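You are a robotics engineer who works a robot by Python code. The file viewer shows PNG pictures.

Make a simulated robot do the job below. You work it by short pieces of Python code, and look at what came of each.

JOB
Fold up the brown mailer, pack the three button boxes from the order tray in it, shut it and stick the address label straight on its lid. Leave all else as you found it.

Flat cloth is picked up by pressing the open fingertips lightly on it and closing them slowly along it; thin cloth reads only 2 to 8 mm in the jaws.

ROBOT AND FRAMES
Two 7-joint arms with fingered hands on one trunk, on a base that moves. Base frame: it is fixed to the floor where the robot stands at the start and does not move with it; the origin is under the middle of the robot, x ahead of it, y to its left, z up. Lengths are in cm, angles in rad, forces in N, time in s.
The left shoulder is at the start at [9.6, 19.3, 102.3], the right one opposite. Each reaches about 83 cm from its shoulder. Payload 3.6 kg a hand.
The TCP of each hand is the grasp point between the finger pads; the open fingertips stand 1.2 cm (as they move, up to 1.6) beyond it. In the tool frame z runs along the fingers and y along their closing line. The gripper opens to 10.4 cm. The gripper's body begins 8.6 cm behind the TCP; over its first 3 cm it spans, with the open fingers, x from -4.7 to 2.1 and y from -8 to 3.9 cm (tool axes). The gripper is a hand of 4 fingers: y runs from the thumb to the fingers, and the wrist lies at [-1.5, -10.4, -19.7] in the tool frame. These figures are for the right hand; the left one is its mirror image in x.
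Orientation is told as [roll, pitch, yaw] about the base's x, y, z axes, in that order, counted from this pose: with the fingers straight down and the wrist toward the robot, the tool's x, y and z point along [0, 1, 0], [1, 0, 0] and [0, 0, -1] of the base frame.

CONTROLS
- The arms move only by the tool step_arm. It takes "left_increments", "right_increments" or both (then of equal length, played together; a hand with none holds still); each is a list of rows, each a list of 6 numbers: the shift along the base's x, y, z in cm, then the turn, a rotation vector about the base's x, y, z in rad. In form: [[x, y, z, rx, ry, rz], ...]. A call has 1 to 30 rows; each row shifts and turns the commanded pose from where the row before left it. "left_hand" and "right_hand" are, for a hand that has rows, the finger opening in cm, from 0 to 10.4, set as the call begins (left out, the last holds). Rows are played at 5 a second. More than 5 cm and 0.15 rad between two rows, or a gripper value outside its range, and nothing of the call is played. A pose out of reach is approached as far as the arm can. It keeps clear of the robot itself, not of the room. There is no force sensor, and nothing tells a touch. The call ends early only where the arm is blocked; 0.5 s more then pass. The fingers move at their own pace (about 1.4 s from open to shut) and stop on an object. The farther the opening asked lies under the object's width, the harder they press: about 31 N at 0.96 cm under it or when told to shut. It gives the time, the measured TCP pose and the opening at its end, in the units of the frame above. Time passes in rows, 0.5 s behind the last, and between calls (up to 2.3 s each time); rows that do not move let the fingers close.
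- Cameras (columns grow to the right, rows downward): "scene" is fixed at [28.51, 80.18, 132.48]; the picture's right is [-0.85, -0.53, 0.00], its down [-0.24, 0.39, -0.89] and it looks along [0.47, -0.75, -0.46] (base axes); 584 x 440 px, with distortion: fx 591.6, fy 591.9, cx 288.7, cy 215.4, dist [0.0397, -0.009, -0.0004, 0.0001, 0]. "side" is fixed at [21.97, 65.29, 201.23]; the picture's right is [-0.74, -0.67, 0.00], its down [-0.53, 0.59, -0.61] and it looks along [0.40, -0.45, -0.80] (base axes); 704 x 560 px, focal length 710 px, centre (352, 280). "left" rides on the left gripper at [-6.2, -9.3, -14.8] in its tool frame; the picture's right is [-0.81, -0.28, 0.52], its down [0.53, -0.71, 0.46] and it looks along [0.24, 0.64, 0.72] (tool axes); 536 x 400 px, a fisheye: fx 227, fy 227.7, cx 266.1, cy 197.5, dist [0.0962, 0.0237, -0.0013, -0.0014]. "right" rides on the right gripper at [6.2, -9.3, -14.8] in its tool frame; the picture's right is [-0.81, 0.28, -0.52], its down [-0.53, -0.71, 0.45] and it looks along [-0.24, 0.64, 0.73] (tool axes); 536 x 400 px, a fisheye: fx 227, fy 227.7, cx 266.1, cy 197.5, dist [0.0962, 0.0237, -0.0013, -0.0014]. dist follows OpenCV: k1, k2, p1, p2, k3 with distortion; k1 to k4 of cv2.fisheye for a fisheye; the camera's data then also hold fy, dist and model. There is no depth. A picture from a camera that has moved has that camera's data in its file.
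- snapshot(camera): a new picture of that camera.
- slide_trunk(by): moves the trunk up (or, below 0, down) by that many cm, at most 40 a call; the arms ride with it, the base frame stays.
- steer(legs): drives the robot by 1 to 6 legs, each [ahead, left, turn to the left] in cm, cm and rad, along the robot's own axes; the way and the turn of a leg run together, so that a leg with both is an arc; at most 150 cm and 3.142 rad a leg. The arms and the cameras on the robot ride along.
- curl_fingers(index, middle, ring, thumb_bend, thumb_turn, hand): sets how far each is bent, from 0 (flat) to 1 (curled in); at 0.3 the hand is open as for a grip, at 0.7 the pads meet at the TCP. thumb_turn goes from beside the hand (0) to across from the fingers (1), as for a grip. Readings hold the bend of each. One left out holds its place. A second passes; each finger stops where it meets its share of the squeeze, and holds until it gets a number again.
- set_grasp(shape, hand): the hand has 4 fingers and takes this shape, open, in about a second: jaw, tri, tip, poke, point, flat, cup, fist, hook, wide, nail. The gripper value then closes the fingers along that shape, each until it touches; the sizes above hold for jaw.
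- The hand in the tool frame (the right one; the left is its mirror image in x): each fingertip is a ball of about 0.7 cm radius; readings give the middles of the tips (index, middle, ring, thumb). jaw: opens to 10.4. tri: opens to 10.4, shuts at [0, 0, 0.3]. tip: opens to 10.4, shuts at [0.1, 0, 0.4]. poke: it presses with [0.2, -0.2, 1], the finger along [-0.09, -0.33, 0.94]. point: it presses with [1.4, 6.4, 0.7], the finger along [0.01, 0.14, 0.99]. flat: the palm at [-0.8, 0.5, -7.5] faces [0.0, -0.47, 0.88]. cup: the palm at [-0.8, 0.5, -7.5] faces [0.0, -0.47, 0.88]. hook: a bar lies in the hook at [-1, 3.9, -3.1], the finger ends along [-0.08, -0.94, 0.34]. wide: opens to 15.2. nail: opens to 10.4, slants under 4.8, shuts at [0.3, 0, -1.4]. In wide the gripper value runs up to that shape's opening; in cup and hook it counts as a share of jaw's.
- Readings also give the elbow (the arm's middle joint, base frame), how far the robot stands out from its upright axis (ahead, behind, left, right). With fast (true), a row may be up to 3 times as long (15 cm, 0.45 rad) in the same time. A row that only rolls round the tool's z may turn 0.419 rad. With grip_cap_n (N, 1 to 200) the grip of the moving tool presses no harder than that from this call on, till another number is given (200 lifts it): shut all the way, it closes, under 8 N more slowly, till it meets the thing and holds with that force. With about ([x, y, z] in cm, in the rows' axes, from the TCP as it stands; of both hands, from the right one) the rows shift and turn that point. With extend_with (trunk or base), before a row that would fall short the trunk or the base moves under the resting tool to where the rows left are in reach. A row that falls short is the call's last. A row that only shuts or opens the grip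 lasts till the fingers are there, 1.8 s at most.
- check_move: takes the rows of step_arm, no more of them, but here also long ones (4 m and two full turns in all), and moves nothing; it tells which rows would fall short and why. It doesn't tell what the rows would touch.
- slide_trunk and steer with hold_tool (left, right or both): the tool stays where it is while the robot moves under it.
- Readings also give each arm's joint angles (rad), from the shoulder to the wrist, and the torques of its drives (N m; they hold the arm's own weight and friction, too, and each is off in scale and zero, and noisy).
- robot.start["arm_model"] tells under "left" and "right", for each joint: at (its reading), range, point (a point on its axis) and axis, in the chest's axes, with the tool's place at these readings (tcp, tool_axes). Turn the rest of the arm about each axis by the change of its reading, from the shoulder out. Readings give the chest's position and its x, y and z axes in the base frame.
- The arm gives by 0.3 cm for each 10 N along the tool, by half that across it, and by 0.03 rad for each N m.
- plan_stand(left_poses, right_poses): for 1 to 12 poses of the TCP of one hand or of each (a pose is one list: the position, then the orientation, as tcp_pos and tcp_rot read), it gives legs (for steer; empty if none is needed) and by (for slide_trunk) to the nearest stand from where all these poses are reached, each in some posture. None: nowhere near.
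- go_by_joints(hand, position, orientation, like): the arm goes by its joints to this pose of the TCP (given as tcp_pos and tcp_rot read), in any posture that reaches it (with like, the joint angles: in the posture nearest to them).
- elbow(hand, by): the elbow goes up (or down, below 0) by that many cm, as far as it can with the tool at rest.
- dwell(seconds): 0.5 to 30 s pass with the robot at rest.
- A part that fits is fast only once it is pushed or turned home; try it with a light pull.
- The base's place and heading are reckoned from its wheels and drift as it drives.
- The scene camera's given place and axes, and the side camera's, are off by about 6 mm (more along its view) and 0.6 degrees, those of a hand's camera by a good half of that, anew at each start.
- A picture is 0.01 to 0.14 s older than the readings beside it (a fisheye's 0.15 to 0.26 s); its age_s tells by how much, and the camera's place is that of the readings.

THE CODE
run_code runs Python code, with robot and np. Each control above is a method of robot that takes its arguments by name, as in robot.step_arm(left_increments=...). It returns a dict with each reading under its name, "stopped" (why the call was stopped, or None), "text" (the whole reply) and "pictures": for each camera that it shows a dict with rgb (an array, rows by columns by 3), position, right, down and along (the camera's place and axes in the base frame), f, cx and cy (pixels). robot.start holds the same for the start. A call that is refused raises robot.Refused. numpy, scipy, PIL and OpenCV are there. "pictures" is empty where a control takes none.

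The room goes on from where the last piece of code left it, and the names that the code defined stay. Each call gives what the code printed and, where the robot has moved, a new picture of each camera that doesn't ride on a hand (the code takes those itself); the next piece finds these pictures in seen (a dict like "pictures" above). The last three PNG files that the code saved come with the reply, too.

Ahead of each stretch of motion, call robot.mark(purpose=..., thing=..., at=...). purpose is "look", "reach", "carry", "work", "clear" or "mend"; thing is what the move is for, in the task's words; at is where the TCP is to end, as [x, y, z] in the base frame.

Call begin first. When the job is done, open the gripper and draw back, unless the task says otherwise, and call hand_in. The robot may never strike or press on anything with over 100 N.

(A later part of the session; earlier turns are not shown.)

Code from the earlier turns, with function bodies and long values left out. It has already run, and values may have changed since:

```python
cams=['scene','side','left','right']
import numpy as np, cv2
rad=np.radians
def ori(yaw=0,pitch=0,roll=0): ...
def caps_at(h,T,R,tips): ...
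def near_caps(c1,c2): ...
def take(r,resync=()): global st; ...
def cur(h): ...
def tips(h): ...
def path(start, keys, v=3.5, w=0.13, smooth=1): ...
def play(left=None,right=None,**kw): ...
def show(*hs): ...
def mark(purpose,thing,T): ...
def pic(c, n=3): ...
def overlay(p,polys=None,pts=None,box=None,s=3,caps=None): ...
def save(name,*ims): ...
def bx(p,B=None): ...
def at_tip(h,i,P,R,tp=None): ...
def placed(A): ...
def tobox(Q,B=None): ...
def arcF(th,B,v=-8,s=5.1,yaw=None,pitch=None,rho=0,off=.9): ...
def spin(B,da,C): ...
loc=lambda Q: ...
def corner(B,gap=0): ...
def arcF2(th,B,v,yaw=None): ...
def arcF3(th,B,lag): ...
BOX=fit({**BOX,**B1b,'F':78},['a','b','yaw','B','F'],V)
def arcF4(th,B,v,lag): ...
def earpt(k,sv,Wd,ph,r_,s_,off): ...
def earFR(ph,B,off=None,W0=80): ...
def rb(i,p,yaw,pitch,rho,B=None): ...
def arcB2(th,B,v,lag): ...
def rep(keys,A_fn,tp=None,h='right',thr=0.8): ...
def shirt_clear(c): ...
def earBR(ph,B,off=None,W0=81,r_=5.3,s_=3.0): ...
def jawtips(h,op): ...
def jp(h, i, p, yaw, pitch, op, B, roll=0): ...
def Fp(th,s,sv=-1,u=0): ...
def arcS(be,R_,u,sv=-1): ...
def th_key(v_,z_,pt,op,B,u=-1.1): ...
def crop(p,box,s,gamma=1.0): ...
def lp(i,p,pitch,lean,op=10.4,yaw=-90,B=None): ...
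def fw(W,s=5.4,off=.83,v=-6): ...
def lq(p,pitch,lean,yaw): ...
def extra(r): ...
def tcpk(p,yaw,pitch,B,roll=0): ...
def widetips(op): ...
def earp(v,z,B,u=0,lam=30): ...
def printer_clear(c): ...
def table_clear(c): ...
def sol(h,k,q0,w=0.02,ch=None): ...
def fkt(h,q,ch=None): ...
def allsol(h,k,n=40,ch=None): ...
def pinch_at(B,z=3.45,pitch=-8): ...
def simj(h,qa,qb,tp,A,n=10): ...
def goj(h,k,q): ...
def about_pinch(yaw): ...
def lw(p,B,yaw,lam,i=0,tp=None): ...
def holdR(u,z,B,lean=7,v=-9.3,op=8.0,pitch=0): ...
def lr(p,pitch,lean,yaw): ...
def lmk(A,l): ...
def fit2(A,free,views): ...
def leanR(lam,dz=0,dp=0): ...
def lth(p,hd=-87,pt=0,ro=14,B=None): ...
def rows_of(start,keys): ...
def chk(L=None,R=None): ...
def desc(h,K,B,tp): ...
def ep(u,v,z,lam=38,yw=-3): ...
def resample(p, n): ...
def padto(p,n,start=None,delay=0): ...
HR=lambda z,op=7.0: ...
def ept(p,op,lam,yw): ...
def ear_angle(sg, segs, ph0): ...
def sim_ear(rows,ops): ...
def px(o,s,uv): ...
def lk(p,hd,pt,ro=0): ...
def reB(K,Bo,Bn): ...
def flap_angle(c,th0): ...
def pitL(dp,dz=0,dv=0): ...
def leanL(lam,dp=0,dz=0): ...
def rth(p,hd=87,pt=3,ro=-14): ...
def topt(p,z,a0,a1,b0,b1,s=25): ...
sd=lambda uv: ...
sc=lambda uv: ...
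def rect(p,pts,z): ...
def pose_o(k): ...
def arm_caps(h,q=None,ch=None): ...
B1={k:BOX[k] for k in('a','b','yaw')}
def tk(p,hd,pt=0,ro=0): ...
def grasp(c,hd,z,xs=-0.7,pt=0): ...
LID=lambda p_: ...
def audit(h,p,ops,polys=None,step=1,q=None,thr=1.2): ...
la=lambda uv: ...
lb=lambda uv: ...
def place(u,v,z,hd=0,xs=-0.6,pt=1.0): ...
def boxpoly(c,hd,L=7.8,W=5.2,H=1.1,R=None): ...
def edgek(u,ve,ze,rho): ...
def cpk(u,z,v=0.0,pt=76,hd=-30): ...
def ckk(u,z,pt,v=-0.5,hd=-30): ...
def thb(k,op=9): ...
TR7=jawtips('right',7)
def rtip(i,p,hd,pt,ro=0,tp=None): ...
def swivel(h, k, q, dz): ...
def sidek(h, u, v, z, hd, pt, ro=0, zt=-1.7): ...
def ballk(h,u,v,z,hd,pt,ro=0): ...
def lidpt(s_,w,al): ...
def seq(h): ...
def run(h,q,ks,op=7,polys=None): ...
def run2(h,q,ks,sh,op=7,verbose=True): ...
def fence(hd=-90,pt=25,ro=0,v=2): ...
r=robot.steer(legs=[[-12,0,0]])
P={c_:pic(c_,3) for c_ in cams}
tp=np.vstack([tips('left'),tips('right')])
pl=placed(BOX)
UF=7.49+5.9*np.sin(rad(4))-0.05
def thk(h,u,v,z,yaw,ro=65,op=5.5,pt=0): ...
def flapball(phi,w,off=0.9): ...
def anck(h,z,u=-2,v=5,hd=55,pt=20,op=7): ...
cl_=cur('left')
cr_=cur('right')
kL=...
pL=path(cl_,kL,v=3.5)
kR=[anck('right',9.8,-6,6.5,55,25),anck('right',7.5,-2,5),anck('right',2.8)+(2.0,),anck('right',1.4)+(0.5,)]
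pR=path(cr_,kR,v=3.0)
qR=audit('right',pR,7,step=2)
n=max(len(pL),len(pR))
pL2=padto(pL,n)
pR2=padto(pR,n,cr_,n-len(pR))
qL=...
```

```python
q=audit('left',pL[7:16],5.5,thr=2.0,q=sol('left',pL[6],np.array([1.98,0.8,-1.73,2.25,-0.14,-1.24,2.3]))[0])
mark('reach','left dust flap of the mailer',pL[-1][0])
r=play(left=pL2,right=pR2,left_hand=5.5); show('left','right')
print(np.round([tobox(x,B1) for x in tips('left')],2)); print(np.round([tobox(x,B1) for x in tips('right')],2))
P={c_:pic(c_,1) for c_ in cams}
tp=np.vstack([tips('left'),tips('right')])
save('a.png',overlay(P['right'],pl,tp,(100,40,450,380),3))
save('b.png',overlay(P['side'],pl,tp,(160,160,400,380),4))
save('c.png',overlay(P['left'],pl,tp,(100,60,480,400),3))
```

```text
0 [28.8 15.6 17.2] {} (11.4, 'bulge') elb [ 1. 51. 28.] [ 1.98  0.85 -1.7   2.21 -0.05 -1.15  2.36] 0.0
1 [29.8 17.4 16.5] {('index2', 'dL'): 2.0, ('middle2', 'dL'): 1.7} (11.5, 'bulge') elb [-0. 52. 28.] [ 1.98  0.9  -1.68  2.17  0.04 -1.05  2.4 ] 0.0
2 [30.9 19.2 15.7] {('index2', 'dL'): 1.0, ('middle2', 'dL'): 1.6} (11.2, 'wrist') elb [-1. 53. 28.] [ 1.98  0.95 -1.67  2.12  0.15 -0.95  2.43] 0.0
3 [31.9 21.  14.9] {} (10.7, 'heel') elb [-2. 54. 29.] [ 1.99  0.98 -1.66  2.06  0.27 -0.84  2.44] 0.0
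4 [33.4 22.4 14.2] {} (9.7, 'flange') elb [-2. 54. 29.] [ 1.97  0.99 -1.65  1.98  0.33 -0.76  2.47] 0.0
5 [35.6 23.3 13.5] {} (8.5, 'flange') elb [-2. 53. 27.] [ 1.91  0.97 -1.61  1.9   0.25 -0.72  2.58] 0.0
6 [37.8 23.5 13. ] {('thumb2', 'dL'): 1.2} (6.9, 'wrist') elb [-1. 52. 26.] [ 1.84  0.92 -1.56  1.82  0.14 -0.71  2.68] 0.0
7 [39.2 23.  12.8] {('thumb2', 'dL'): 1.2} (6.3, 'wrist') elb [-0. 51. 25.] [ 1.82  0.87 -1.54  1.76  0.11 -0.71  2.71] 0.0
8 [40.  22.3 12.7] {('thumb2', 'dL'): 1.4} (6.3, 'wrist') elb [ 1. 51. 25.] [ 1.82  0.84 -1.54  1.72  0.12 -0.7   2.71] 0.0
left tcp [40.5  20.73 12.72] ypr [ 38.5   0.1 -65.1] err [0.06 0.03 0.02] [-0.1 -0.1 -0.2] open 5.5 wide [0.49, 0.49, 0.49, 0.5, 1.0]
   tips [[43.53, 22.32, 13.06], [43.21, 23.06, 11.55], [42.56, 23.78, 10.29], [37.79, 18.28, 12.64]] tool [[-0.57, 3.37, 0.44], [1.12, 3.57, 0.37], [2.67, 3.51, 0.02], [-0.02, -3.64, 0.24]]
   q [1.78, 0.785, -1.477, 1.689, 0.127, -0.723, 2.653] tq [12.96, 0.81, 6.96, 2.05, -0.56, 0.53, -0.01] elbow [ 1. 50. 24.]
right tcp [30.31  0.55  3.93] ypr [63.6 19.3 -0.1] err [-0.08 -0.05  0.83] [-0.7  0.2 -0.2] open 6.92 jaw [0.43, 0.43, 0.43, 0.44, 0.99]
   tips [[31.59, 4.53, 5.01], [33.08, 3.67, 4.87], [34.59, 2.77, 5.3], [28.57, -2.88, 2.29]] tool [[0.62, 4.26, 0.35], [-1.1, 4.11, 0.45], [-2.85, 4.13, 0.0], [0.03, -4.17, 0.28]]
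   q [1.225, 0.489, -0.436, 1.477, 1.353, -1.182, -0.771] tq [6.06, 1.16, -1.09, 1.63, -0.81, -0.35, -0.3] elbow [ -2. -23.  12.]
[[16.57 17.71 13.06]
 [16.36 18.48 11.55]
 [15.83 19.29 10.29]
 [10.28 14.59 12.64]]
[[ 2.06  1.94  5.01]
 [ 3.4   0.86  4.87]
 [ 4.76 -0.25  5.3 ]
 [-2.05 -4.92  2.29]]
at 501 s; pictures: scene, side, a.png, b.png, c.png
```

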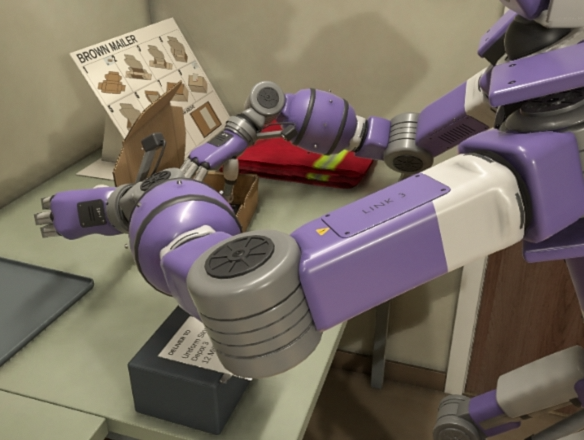

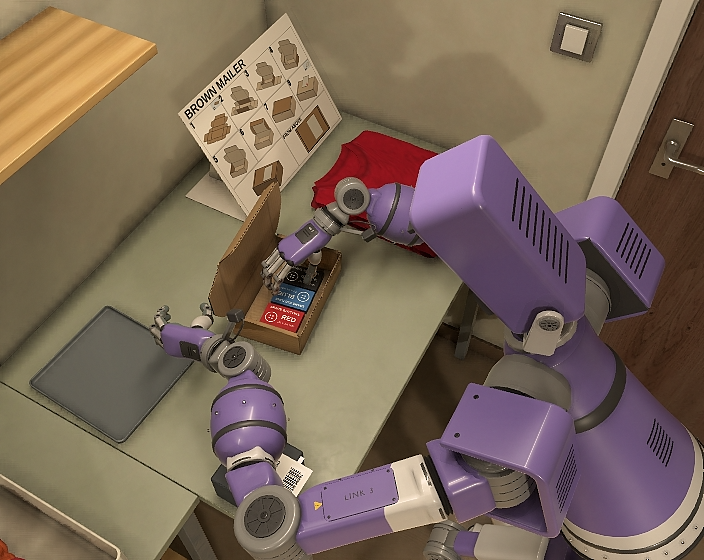

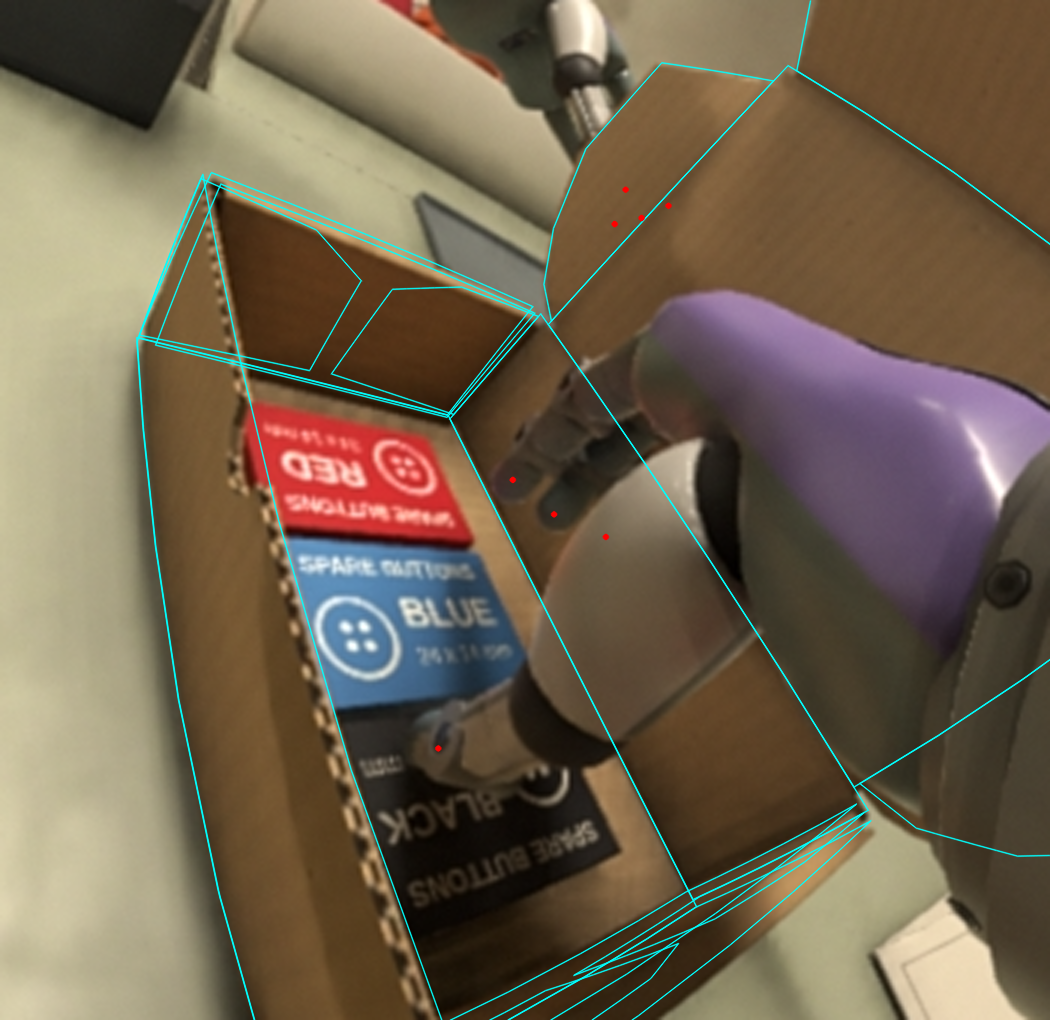

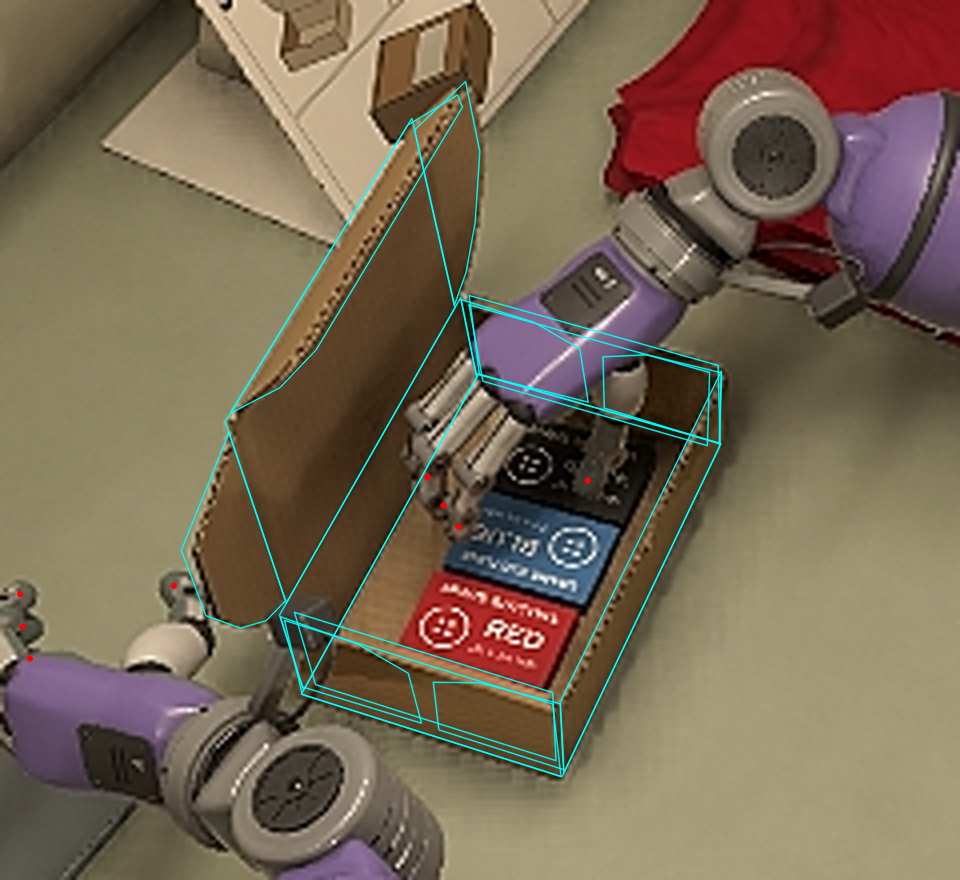

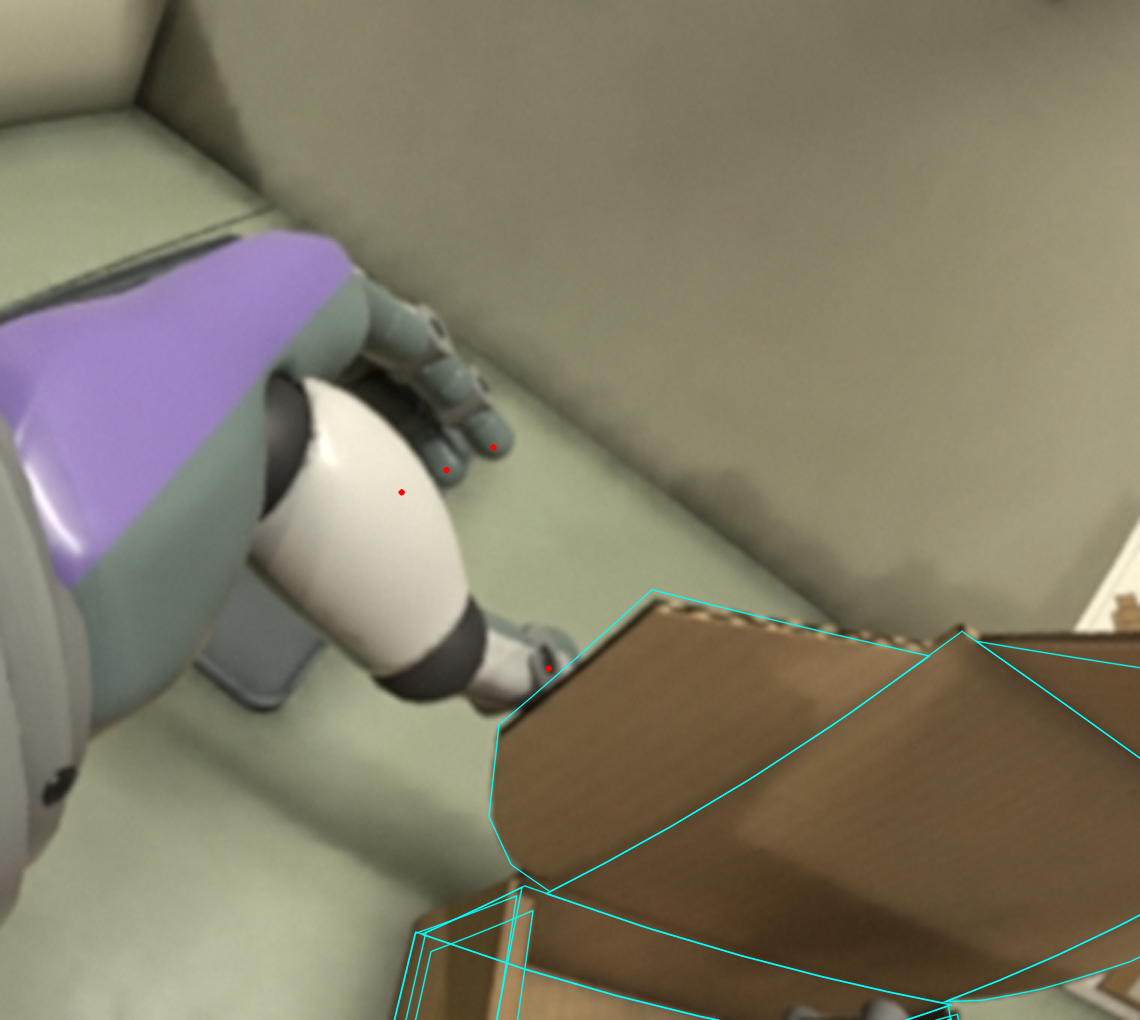

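```python
kS=[thk('left',9.3,14.1,12.6,30),thk('left',*flapball(25,3.9),12.6,30),thk('left',*flapball(50,4.1),12.6,30),thk('left',*flapball(75,4.3),12.6,28),thk('left',*flapball(92,4.3),12.6,26)]
pL=path(cur('left'),kS,v=1.0); print(len(pL))
mark('work','left dust flap of the mailer',thk('left',*flapball(138,4.3),12.6,20)[0])
r=play(left=pL); show('left','right')
print(np.round([tobox(x,B1) for x in tips('left')],2))
P={c_:pic(c_,1) for c_ in cams}
tp=np.vstack([tips('left'),tips('right')]); A=dict(BOX); A['dL']=92; pa=placed(A)
save('a.png',overlay(P['right'],pa,tp,(100,20,450,380),3))
save('b.png',overlay(P['side'],pa,tp,(160,160,400,380),4))
save('c.png',overlay(P['left'],pa,tp,(100,60,480,400),3))
```

```text
12
left tcp [34.43 16.17 12.76] ypr [ 35.    0.2 -65.1] err [-0.03  0.3   0.06] [ 0.  -0.3  0.3] open 5.52 wide [0.49, 0.49, 0.49, 0.5, 1.0]
   tips [[37.55, 17.57, 13.11], [37.28, 18.33, 11.6], [36.68, 19.09, 10.35], [31.65, 14.01, 12.8]] tool [[-0.57, 3.37, 0.44], [1.12, 3.57, 0.37], [2.67, 3.51, 0.02], [-0.12, -3.51, 0.13]]
   q [1.682, 0.798, -1.41, 1.92, 0.072, -0.876, 2.628] tq [12.15, -0.26, 6.75, 2.72, -0.56, 1.02, -0.04] elbow [ 0. 49. 22.]
right tcp [30.31  0.58  4.06] ypr [63.6 19.4 -0.1] err [-0.08 -0.02  0.96] [-0.6  0.2 -0.2] open 7.19 jaw [0.43, 0.43, 0.43, 0.42, 0.99]
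   tips [[31.59, 4.56, 5.15], [33.08, 3.7, 5.01], [34.59, 2.8, 5.44], [28.57, -3.02, 2.4]] tool [[0.62, 4.26, 0.35], [-1.1, 4.11, 0.45], [-2.85, 4.13, 0.0], [-0.05, -4.32, 0.24]]
   q [1.227, 0.489, -0.438, 1.478, 1.353, -1.182, -0.77] tq [5.31, 2.42, -1.16, 0.99, -1.19, -0.64, -0.39] elbow [ -2. -22.  11.]
[[ 9.94 13.93 13.11]
 [ 9.78 14.71 11.6 ]
 [ 9.3  15.56 10.35]
 [ 3.56 11.3  12.8 ]]
at 504 s; pictures: scene, side, a.png, b.png, c.png
```

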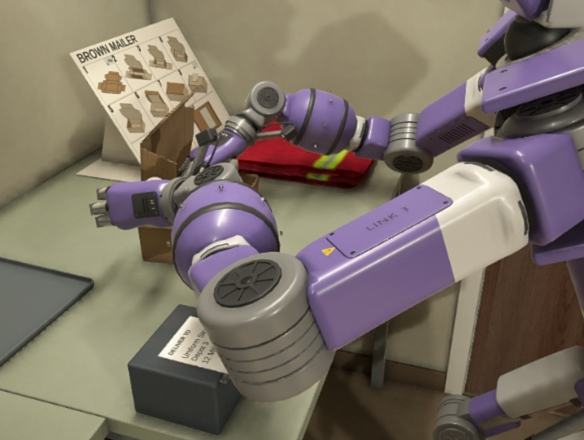

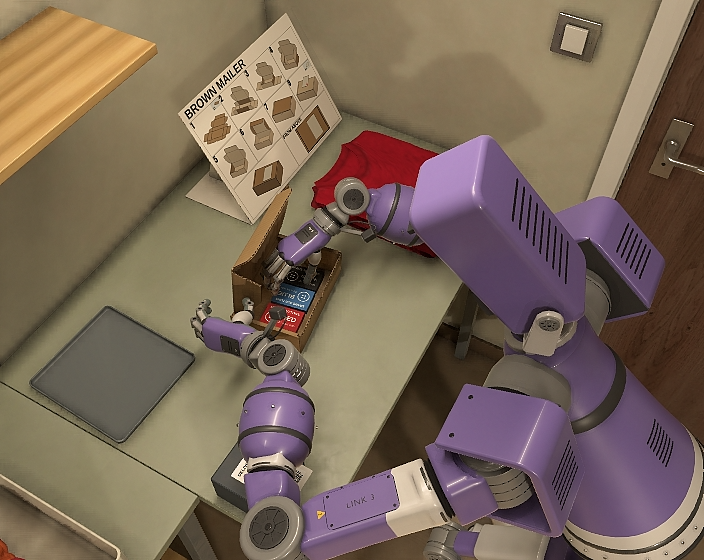

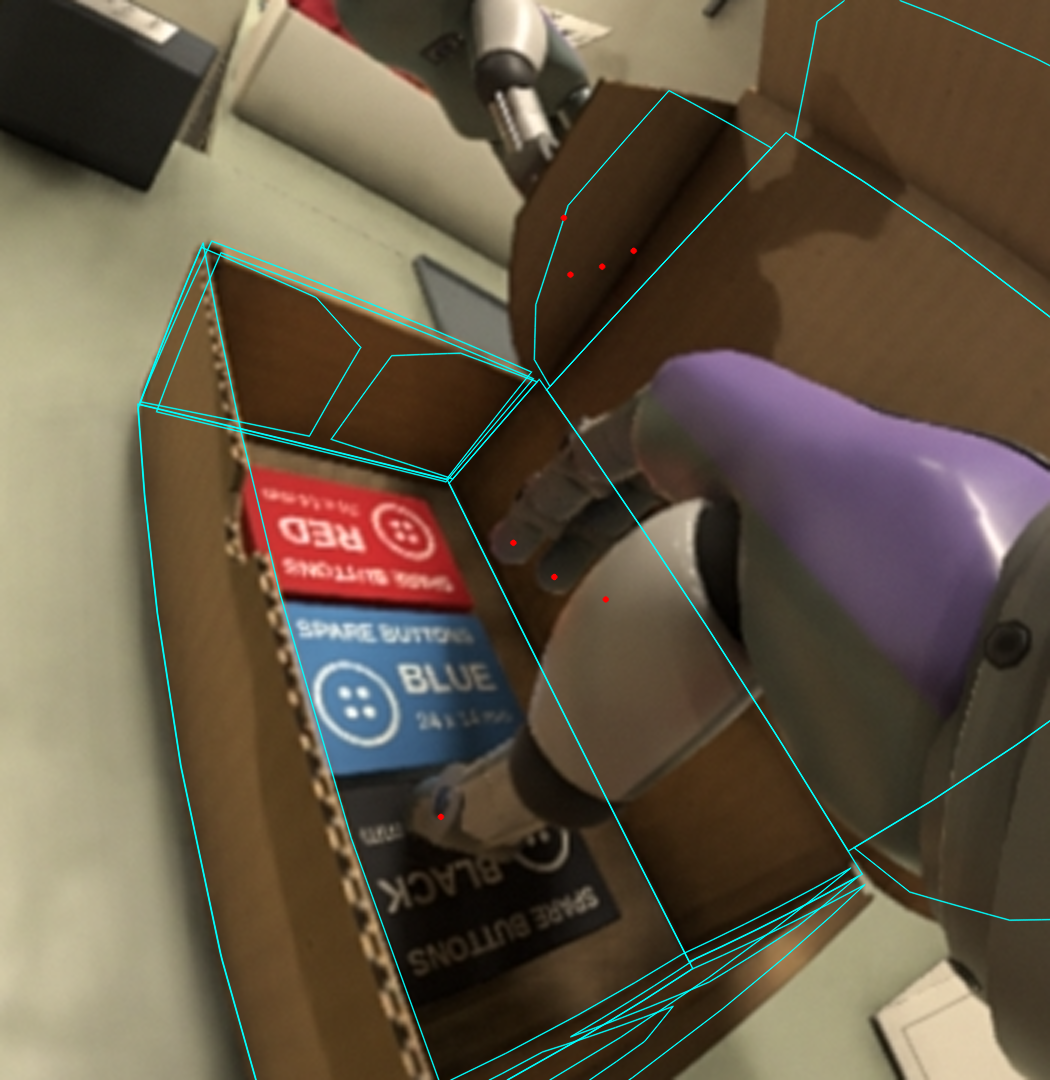

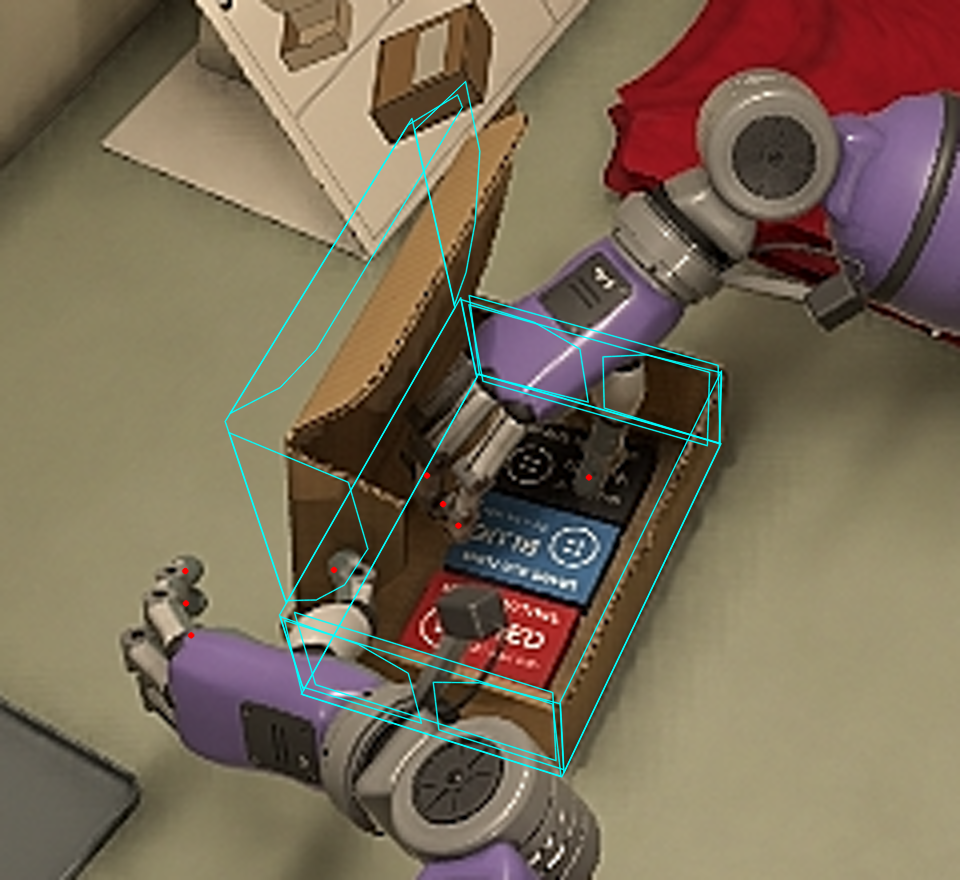

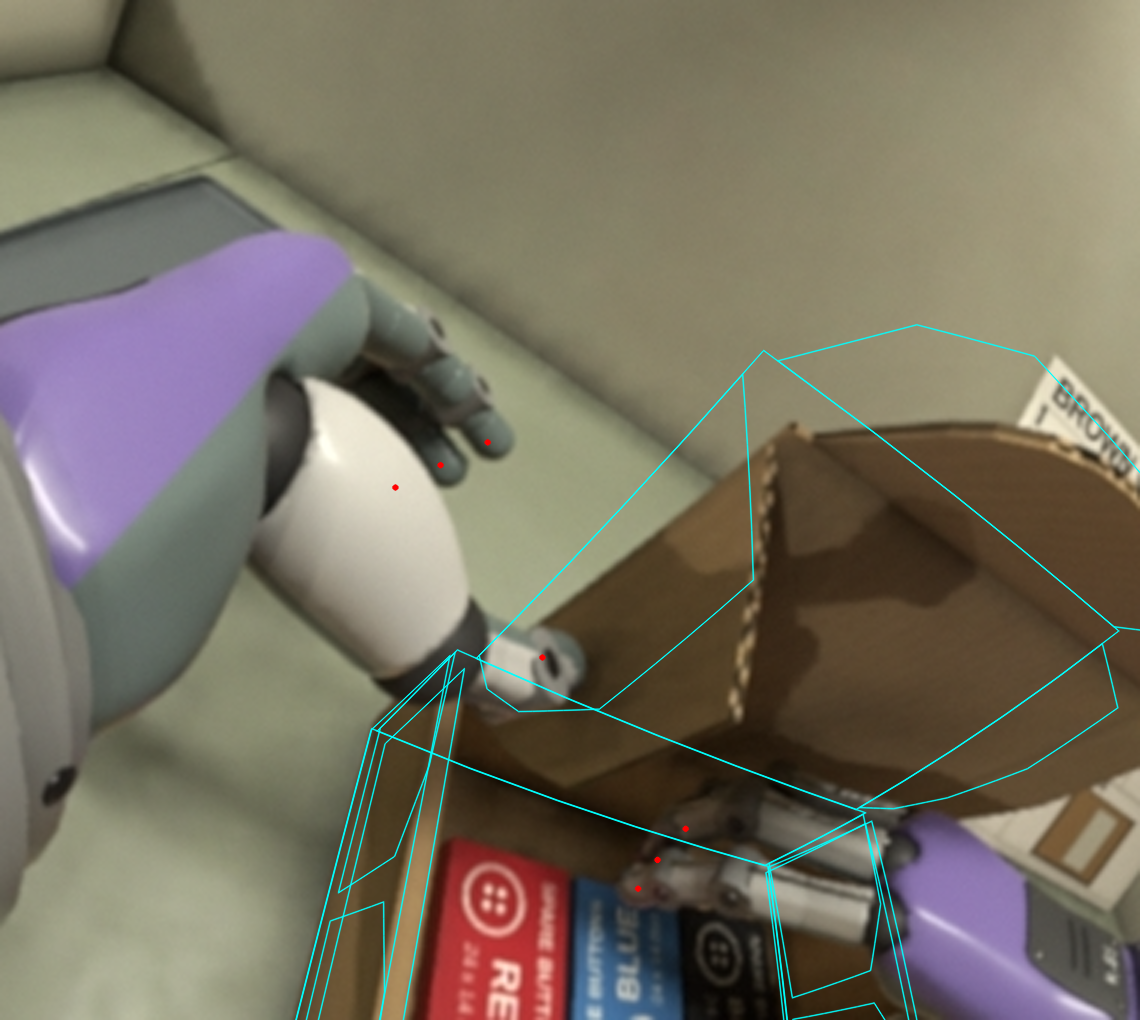

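```python
kS=[thk('left',4.0,10.0,12.6,23),thk('left',4.3,8.8,12.6,18),thk('left',4.4,7.5,12.6,13)]
pL=path(cur('left'),kS,v=0.8); print(len(pL))
q=audit('left',pL[-1:],5.5,{n:pl[n] for n in ('oL','iL','B','tuck')}); print(chk(pL,None))
r=play(left=pL); show('left','right')
print(np.round([tobox(x,B1) for x in tips('left')],2))
P={c_:pic(c_,1) for c_ in cams}
tp=np.vstack([tips('left'),tips('right')]); A=dict(BOX); A['dL']=140; pa=placed(A)
save('a.png',overlay(P['right'],pa,tp,(100,20,450,380),3))
save('b.png',overlay(P['side'],pa,tp,(160,160,400,380),4))
save('c.png',overlay(P['left'],pa,tp,(100,60,480,400),3))
```

```text
8
0 [36.3 11.9 12.7] {} (7.3, 'bulge') elb [ 2. 48. 24.] [ 1.79  0.72 -1.5   1.73  0.22 -0.56  2.5 ] 0.0
['every row is in reach']
left tcp [36.32 12.05 12.75] ypr [ 21.5  -0.2 -65.1] err [0.05 0.15 0.05] [-0.2  0.1 -0.2] open 5.53 wide [0.49, 0.49, 0.49, 0.48, 1.0]
   tips [[39.69, 12.7, 13.07], [39.59, 13.49, 11.57], [39.17, 14.37, 10.31], [33.15, 10.49, 12.52]] tool [[-0.57, 3.37, 0.44], [1.12, 3.57, 0.37], [2.67, 3.51, 0.02], [0.1, -3.52, 0.37]]
   q [1.772, 0.728, -1.47, 1.728, 0.244, -0.55, 2.461] tq [13.49, 0.32, 7.64, 2.11, -0.42, 0.56, 0.06] elbow [ 2. 48. 23.]
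right tcp [30.3   0.46  3.84] ypr [63.6 19.3 -0.1] err [-0.09 -0.14  0.74] [-0.7  0.2 -0.2] open 6.56 jaw [0.43, 0.43, 0.43, 0.48, 0.99]
   tips [[31.58, 4.44, 4.92], [33.07, 3.58, 4.78], [34.58, 2.68, 5.21], [28.7, -2.91, 2.26]] tool [[0.62, 4.26, 0.35], [-1.1, 4.11, 0.45], [-2.85, 4.13, 0.0], [-0.07, -4.04, 0.26]]
   q [1.223, 0.49, -0.436, 1.477, 1.354, -1.183, -0.775] tq [7.54, 1.01, -1.33, 2.18, -0.46, -0.11, -0.08] elbow [ -2. -23.  11.]
[[11.31  8.78 13.07]
 [11.33  9.58 11.57]
 [11.05 10.51 10.31]
 [ 4.51  7.59 12.52]]
at 507 s; pictures: scene, side, a.png, b.png, c.png
```

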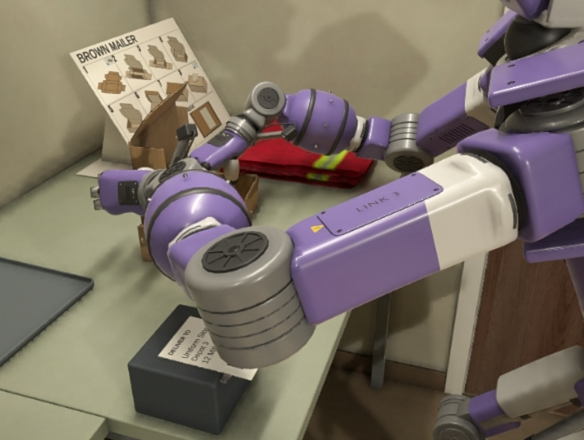

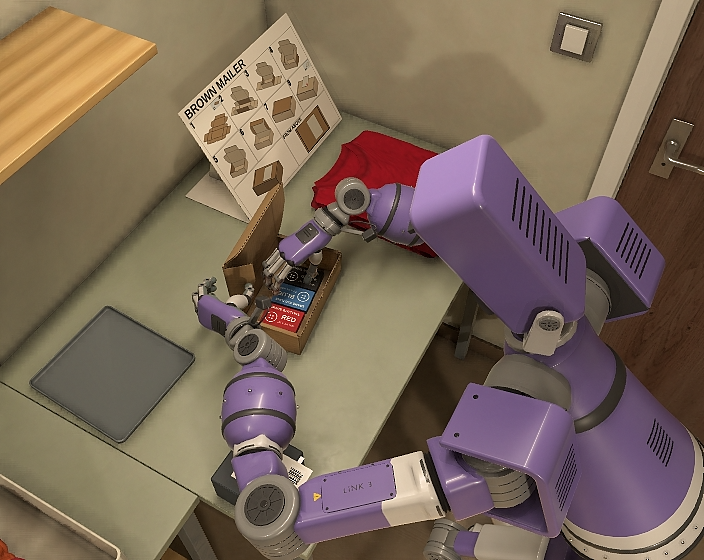

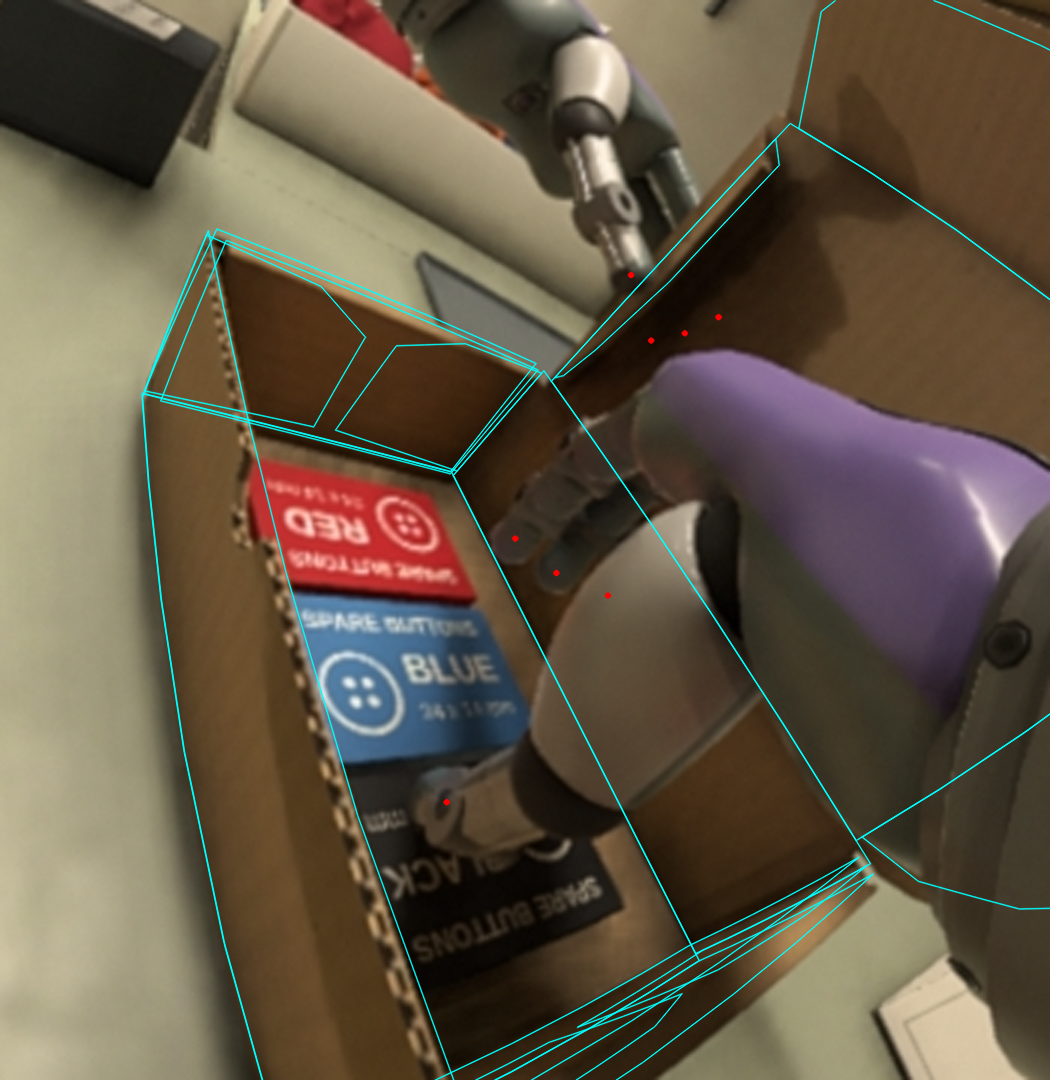

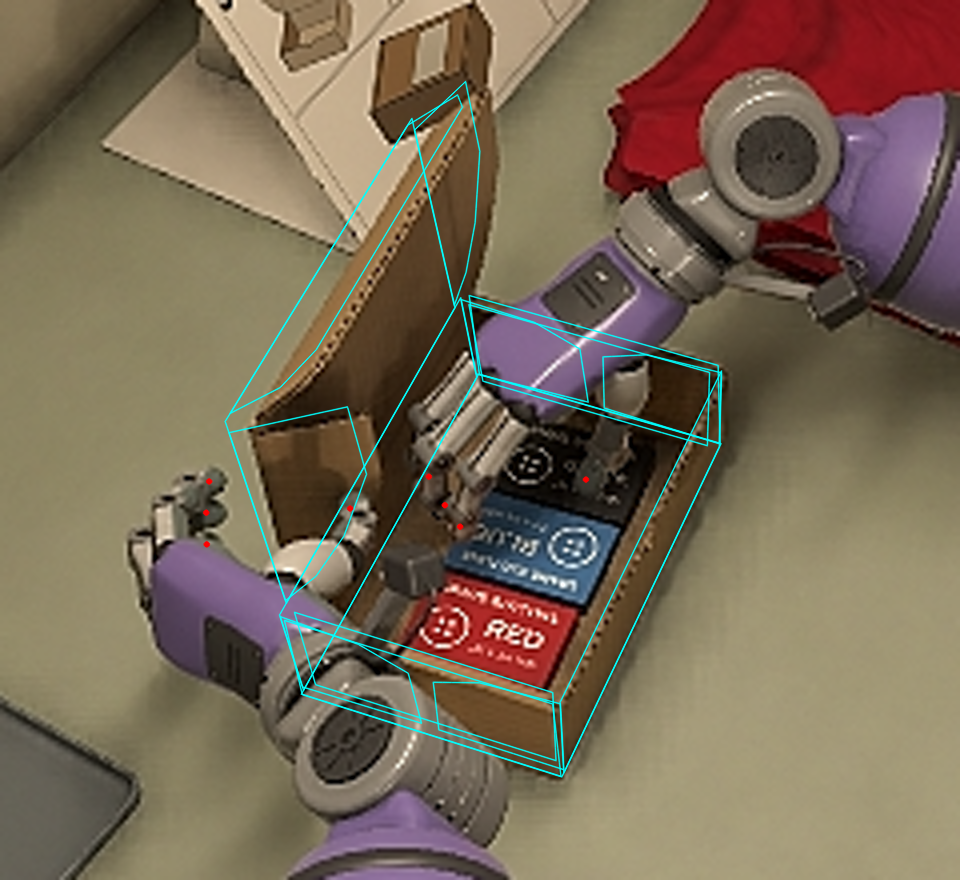

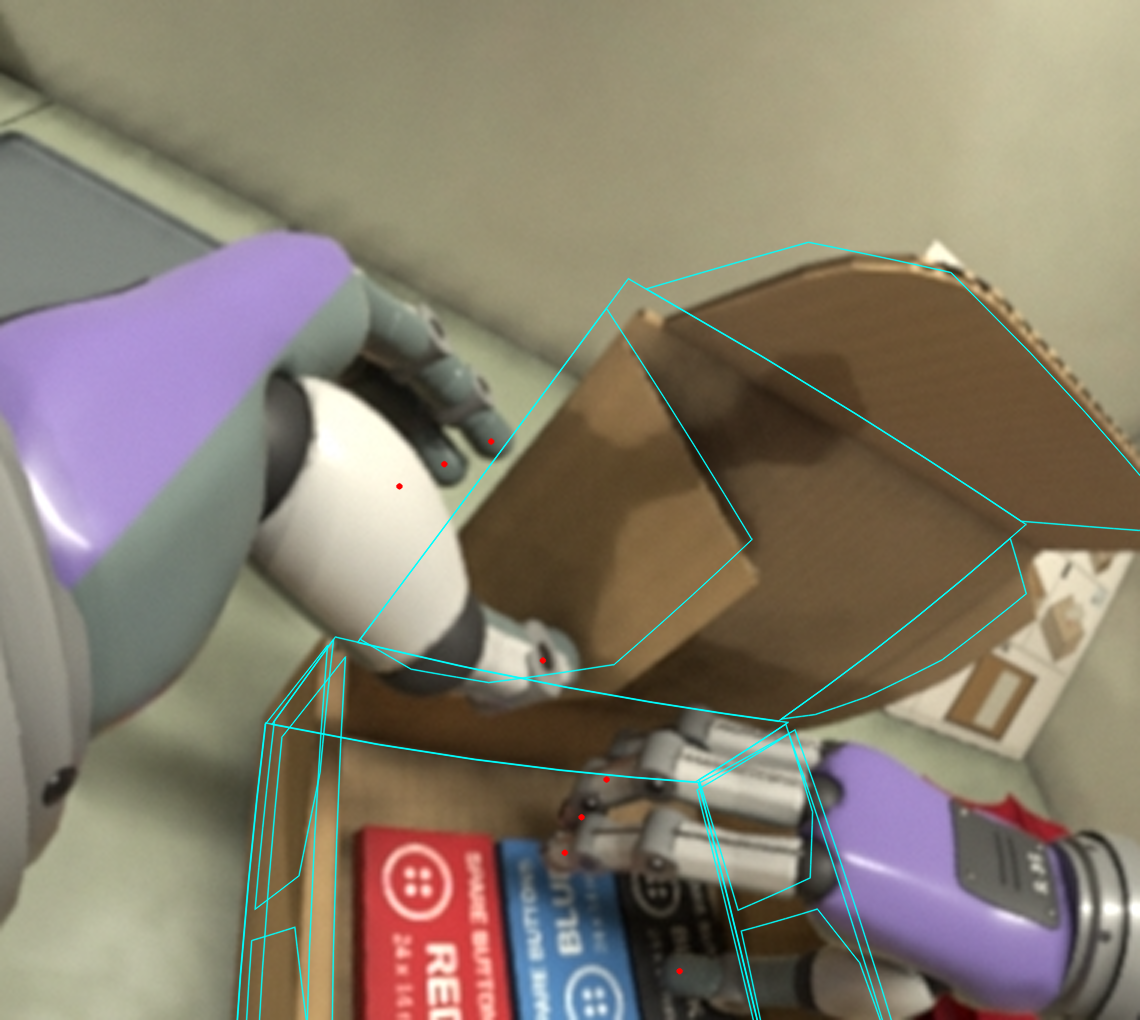

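```python
k=thk('left',3.3,7.6,12.6,13); print(tobox(k[0],B1))
pL=path(cur('left'),[k],v=0.35,smooth=0); pL=padto(pL,7)
r=play(left=pL,left_hand=1.0,grip_cap_n=10); show('left','right')
print(np.round([tobox(x,B1) for x in tips('left')],2))
P={c_:pic(c_,1) for c_ in cams}
tp=np.vstack([tips('left'),tips('right')]); A=dict(BOX); A.update(dL=168,lid=6); pa=placed(A)
save('b.png',overlay(P['side'],pa,tp,(180,170,360,360),5))
save('c.png',overlay(P['left'],pa,tp,(100,60,480,400),3))
```

```text
[ 6.70804501  8.61934604 12.70565457]
left tcp [35.14 11.81 12.8 ] ypr [ 21.6  -0.1 -65.3] err [-0.03 -0.03  0.1 ] [-0.3  0.  -0.1] open 2.02 wide [0.7, 0.67, 0.65, 0.59, 1.0]
   tips [[36.17, 11.71, 13.08], [36.15, 12.51, 11.7], [35.96, 13.33, 10.33], [33.35, 10.86, 12.74]] tool [[-0.45, 0.92, 0.32], [1.11, 1.2, 0.21], [2.71, 1.33, 0.03], [-0.04, -2.01, 0.24]]
   q [1.763, 0.744, -1.478, 1.775, 0.208, -0.579, 2.498] tq [13.0, 0.59, 6.62, 2.55, -0.39, 0.58, 0.03] elbow [ 2. 49. 23.]
right tcp [30.32  0.6   3.89] ypr [63.6 19.3 -0.1] err [-0.06 -0.    0.79] [-0.7  0.2 -0.2] open 6.85 jaw [0.43, 0.43, 0.43, 0.45, 0.99]
   tips [[31.6, 4.58, 4.97], [33.1, 3.72, 4.83], [34.6, 2.82, 5.26], [28.54, -2.8, 2.24]] tool [[0.62, 4.26, 0.35], [-1.1, 4.11, 0.45], [-2.85, 4.13, 0.0], [0.08, -4.17, 0.29]]
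   q [1.223, 0.489, -0.436, 1.475, 1.353, -1.182, -0.775] tq [6.55, 1.19, -0.9, 1.8, -0.75, -0.34, -0.19] elbow [ -2. -23.  11.]
[[ 7.68  8.34 13.08]
 [ 7.78  9.13 11.7 ]
 [ 7.72  9.97 10.33]
 [ 4.76  7.92 12.74]]
at 509 s; pictures: scene, side, b.png, c.png
```

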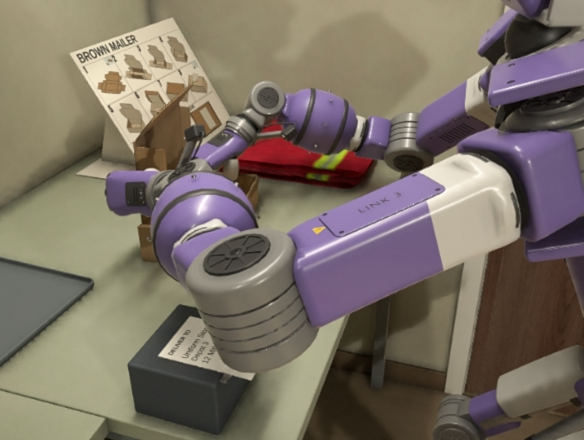

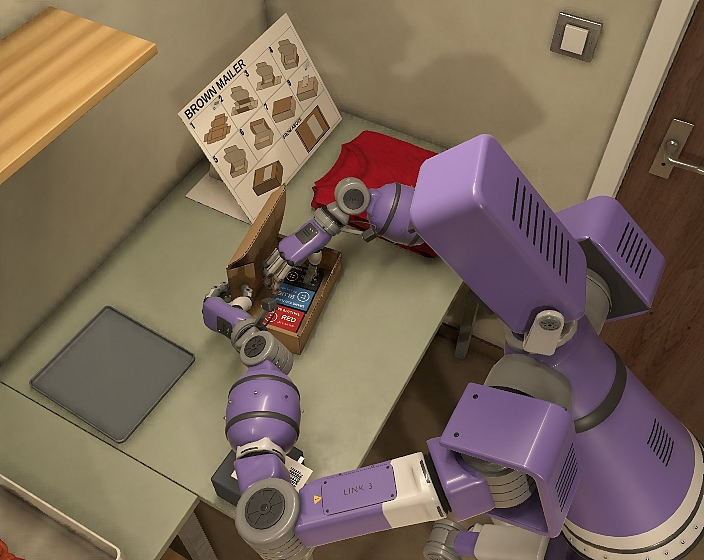

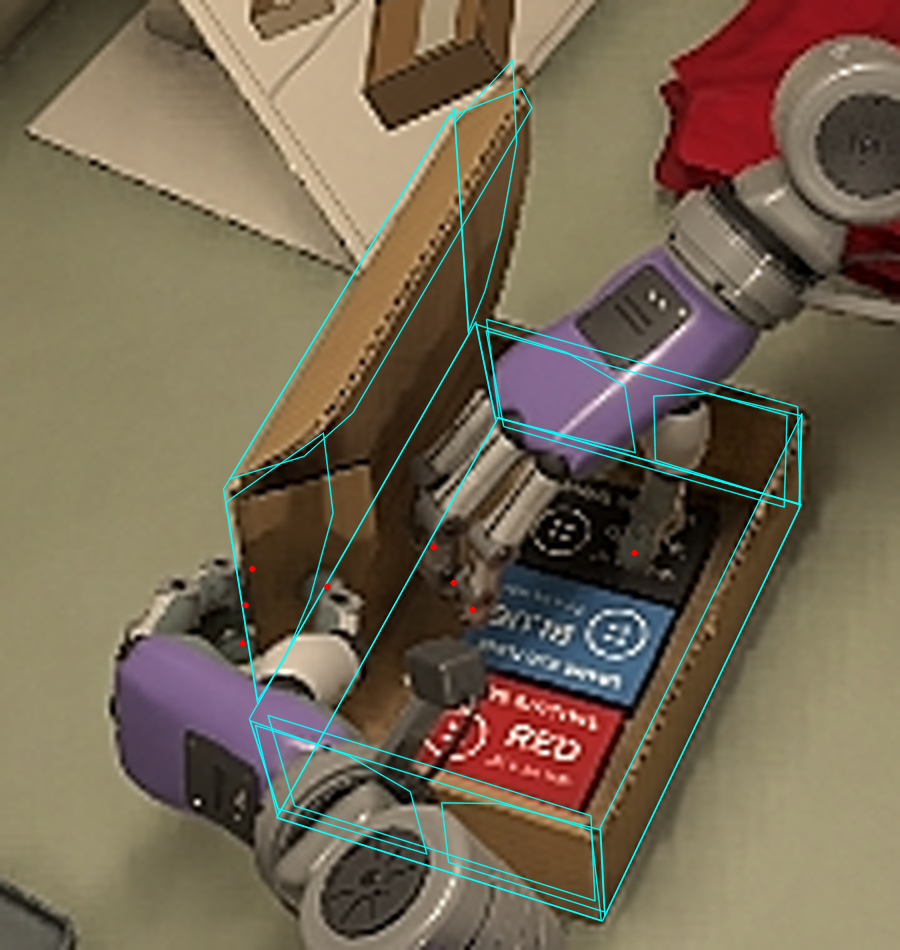

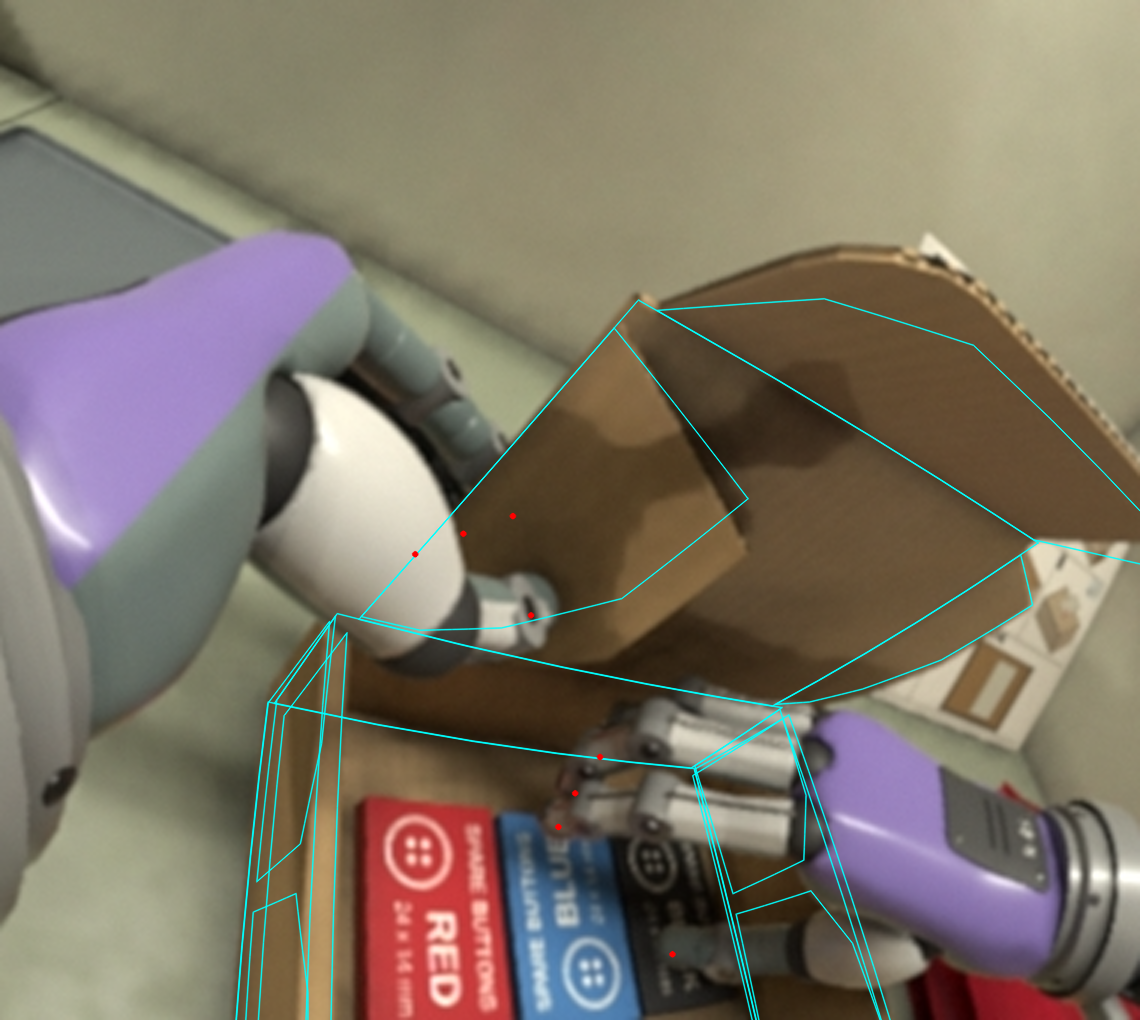

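```python
c=cur('left')
r=play(left=[c]*4,left_hand=0,grip_cap_n=30); show('left')
print(np.round([tobox(x,B1) for x in tips('left')],2))
P={c_:pic(c_,1) for c_ in cams}
tp=np.vstack([tips('left'),tips('right')]); A=dict(BOX); A.update(dL=175,lid=8,tuck=40); pa=placed(A)
save('b.png',overlay(P['side'],pa,tp,(180,170,360,360),5))
save('c.png',overlay(P['left'],pa,tp,(100,60,480,400),3))
```

```text
left tcp [35.28 12.09 12.88] ypr [ 21.9  -0.1 -65.1] err [0.11 0.25 0.18] [-0.1  0.1  0.1] open 0.38 wide [0.71, 0.71, 0.7, 0.63, 1.0]
   tips [[35.7, 11.43, 13.54], [35.75, 12.45, 11.75], [35.66, 13.52, 10.5], [34.03, 11.49, 12.86]] tool [[-0.92, 0.14, 0.42], [1.09, 0.57, 0.33], [2.66, 0.89, -0.07], [-0.01, -1.38, 0.09]]
   q [1.763, 0.744, -1.478, 1.773, 0.206, -0.579, 2.498] tq [12.78, 0.15, 6.83, 2.94, -0.25, 1.06, 0.02] elbow [ 2. 48. 23.]
[[ 7.17  8.13 13.54]
 [ 7.37  9.13 11.75]
 [ 7.45 10.2  10.5 ]
 [ 5.53  8.45 12.86]]
at 510 s; pictures: scene, side, b.png, c.png
```

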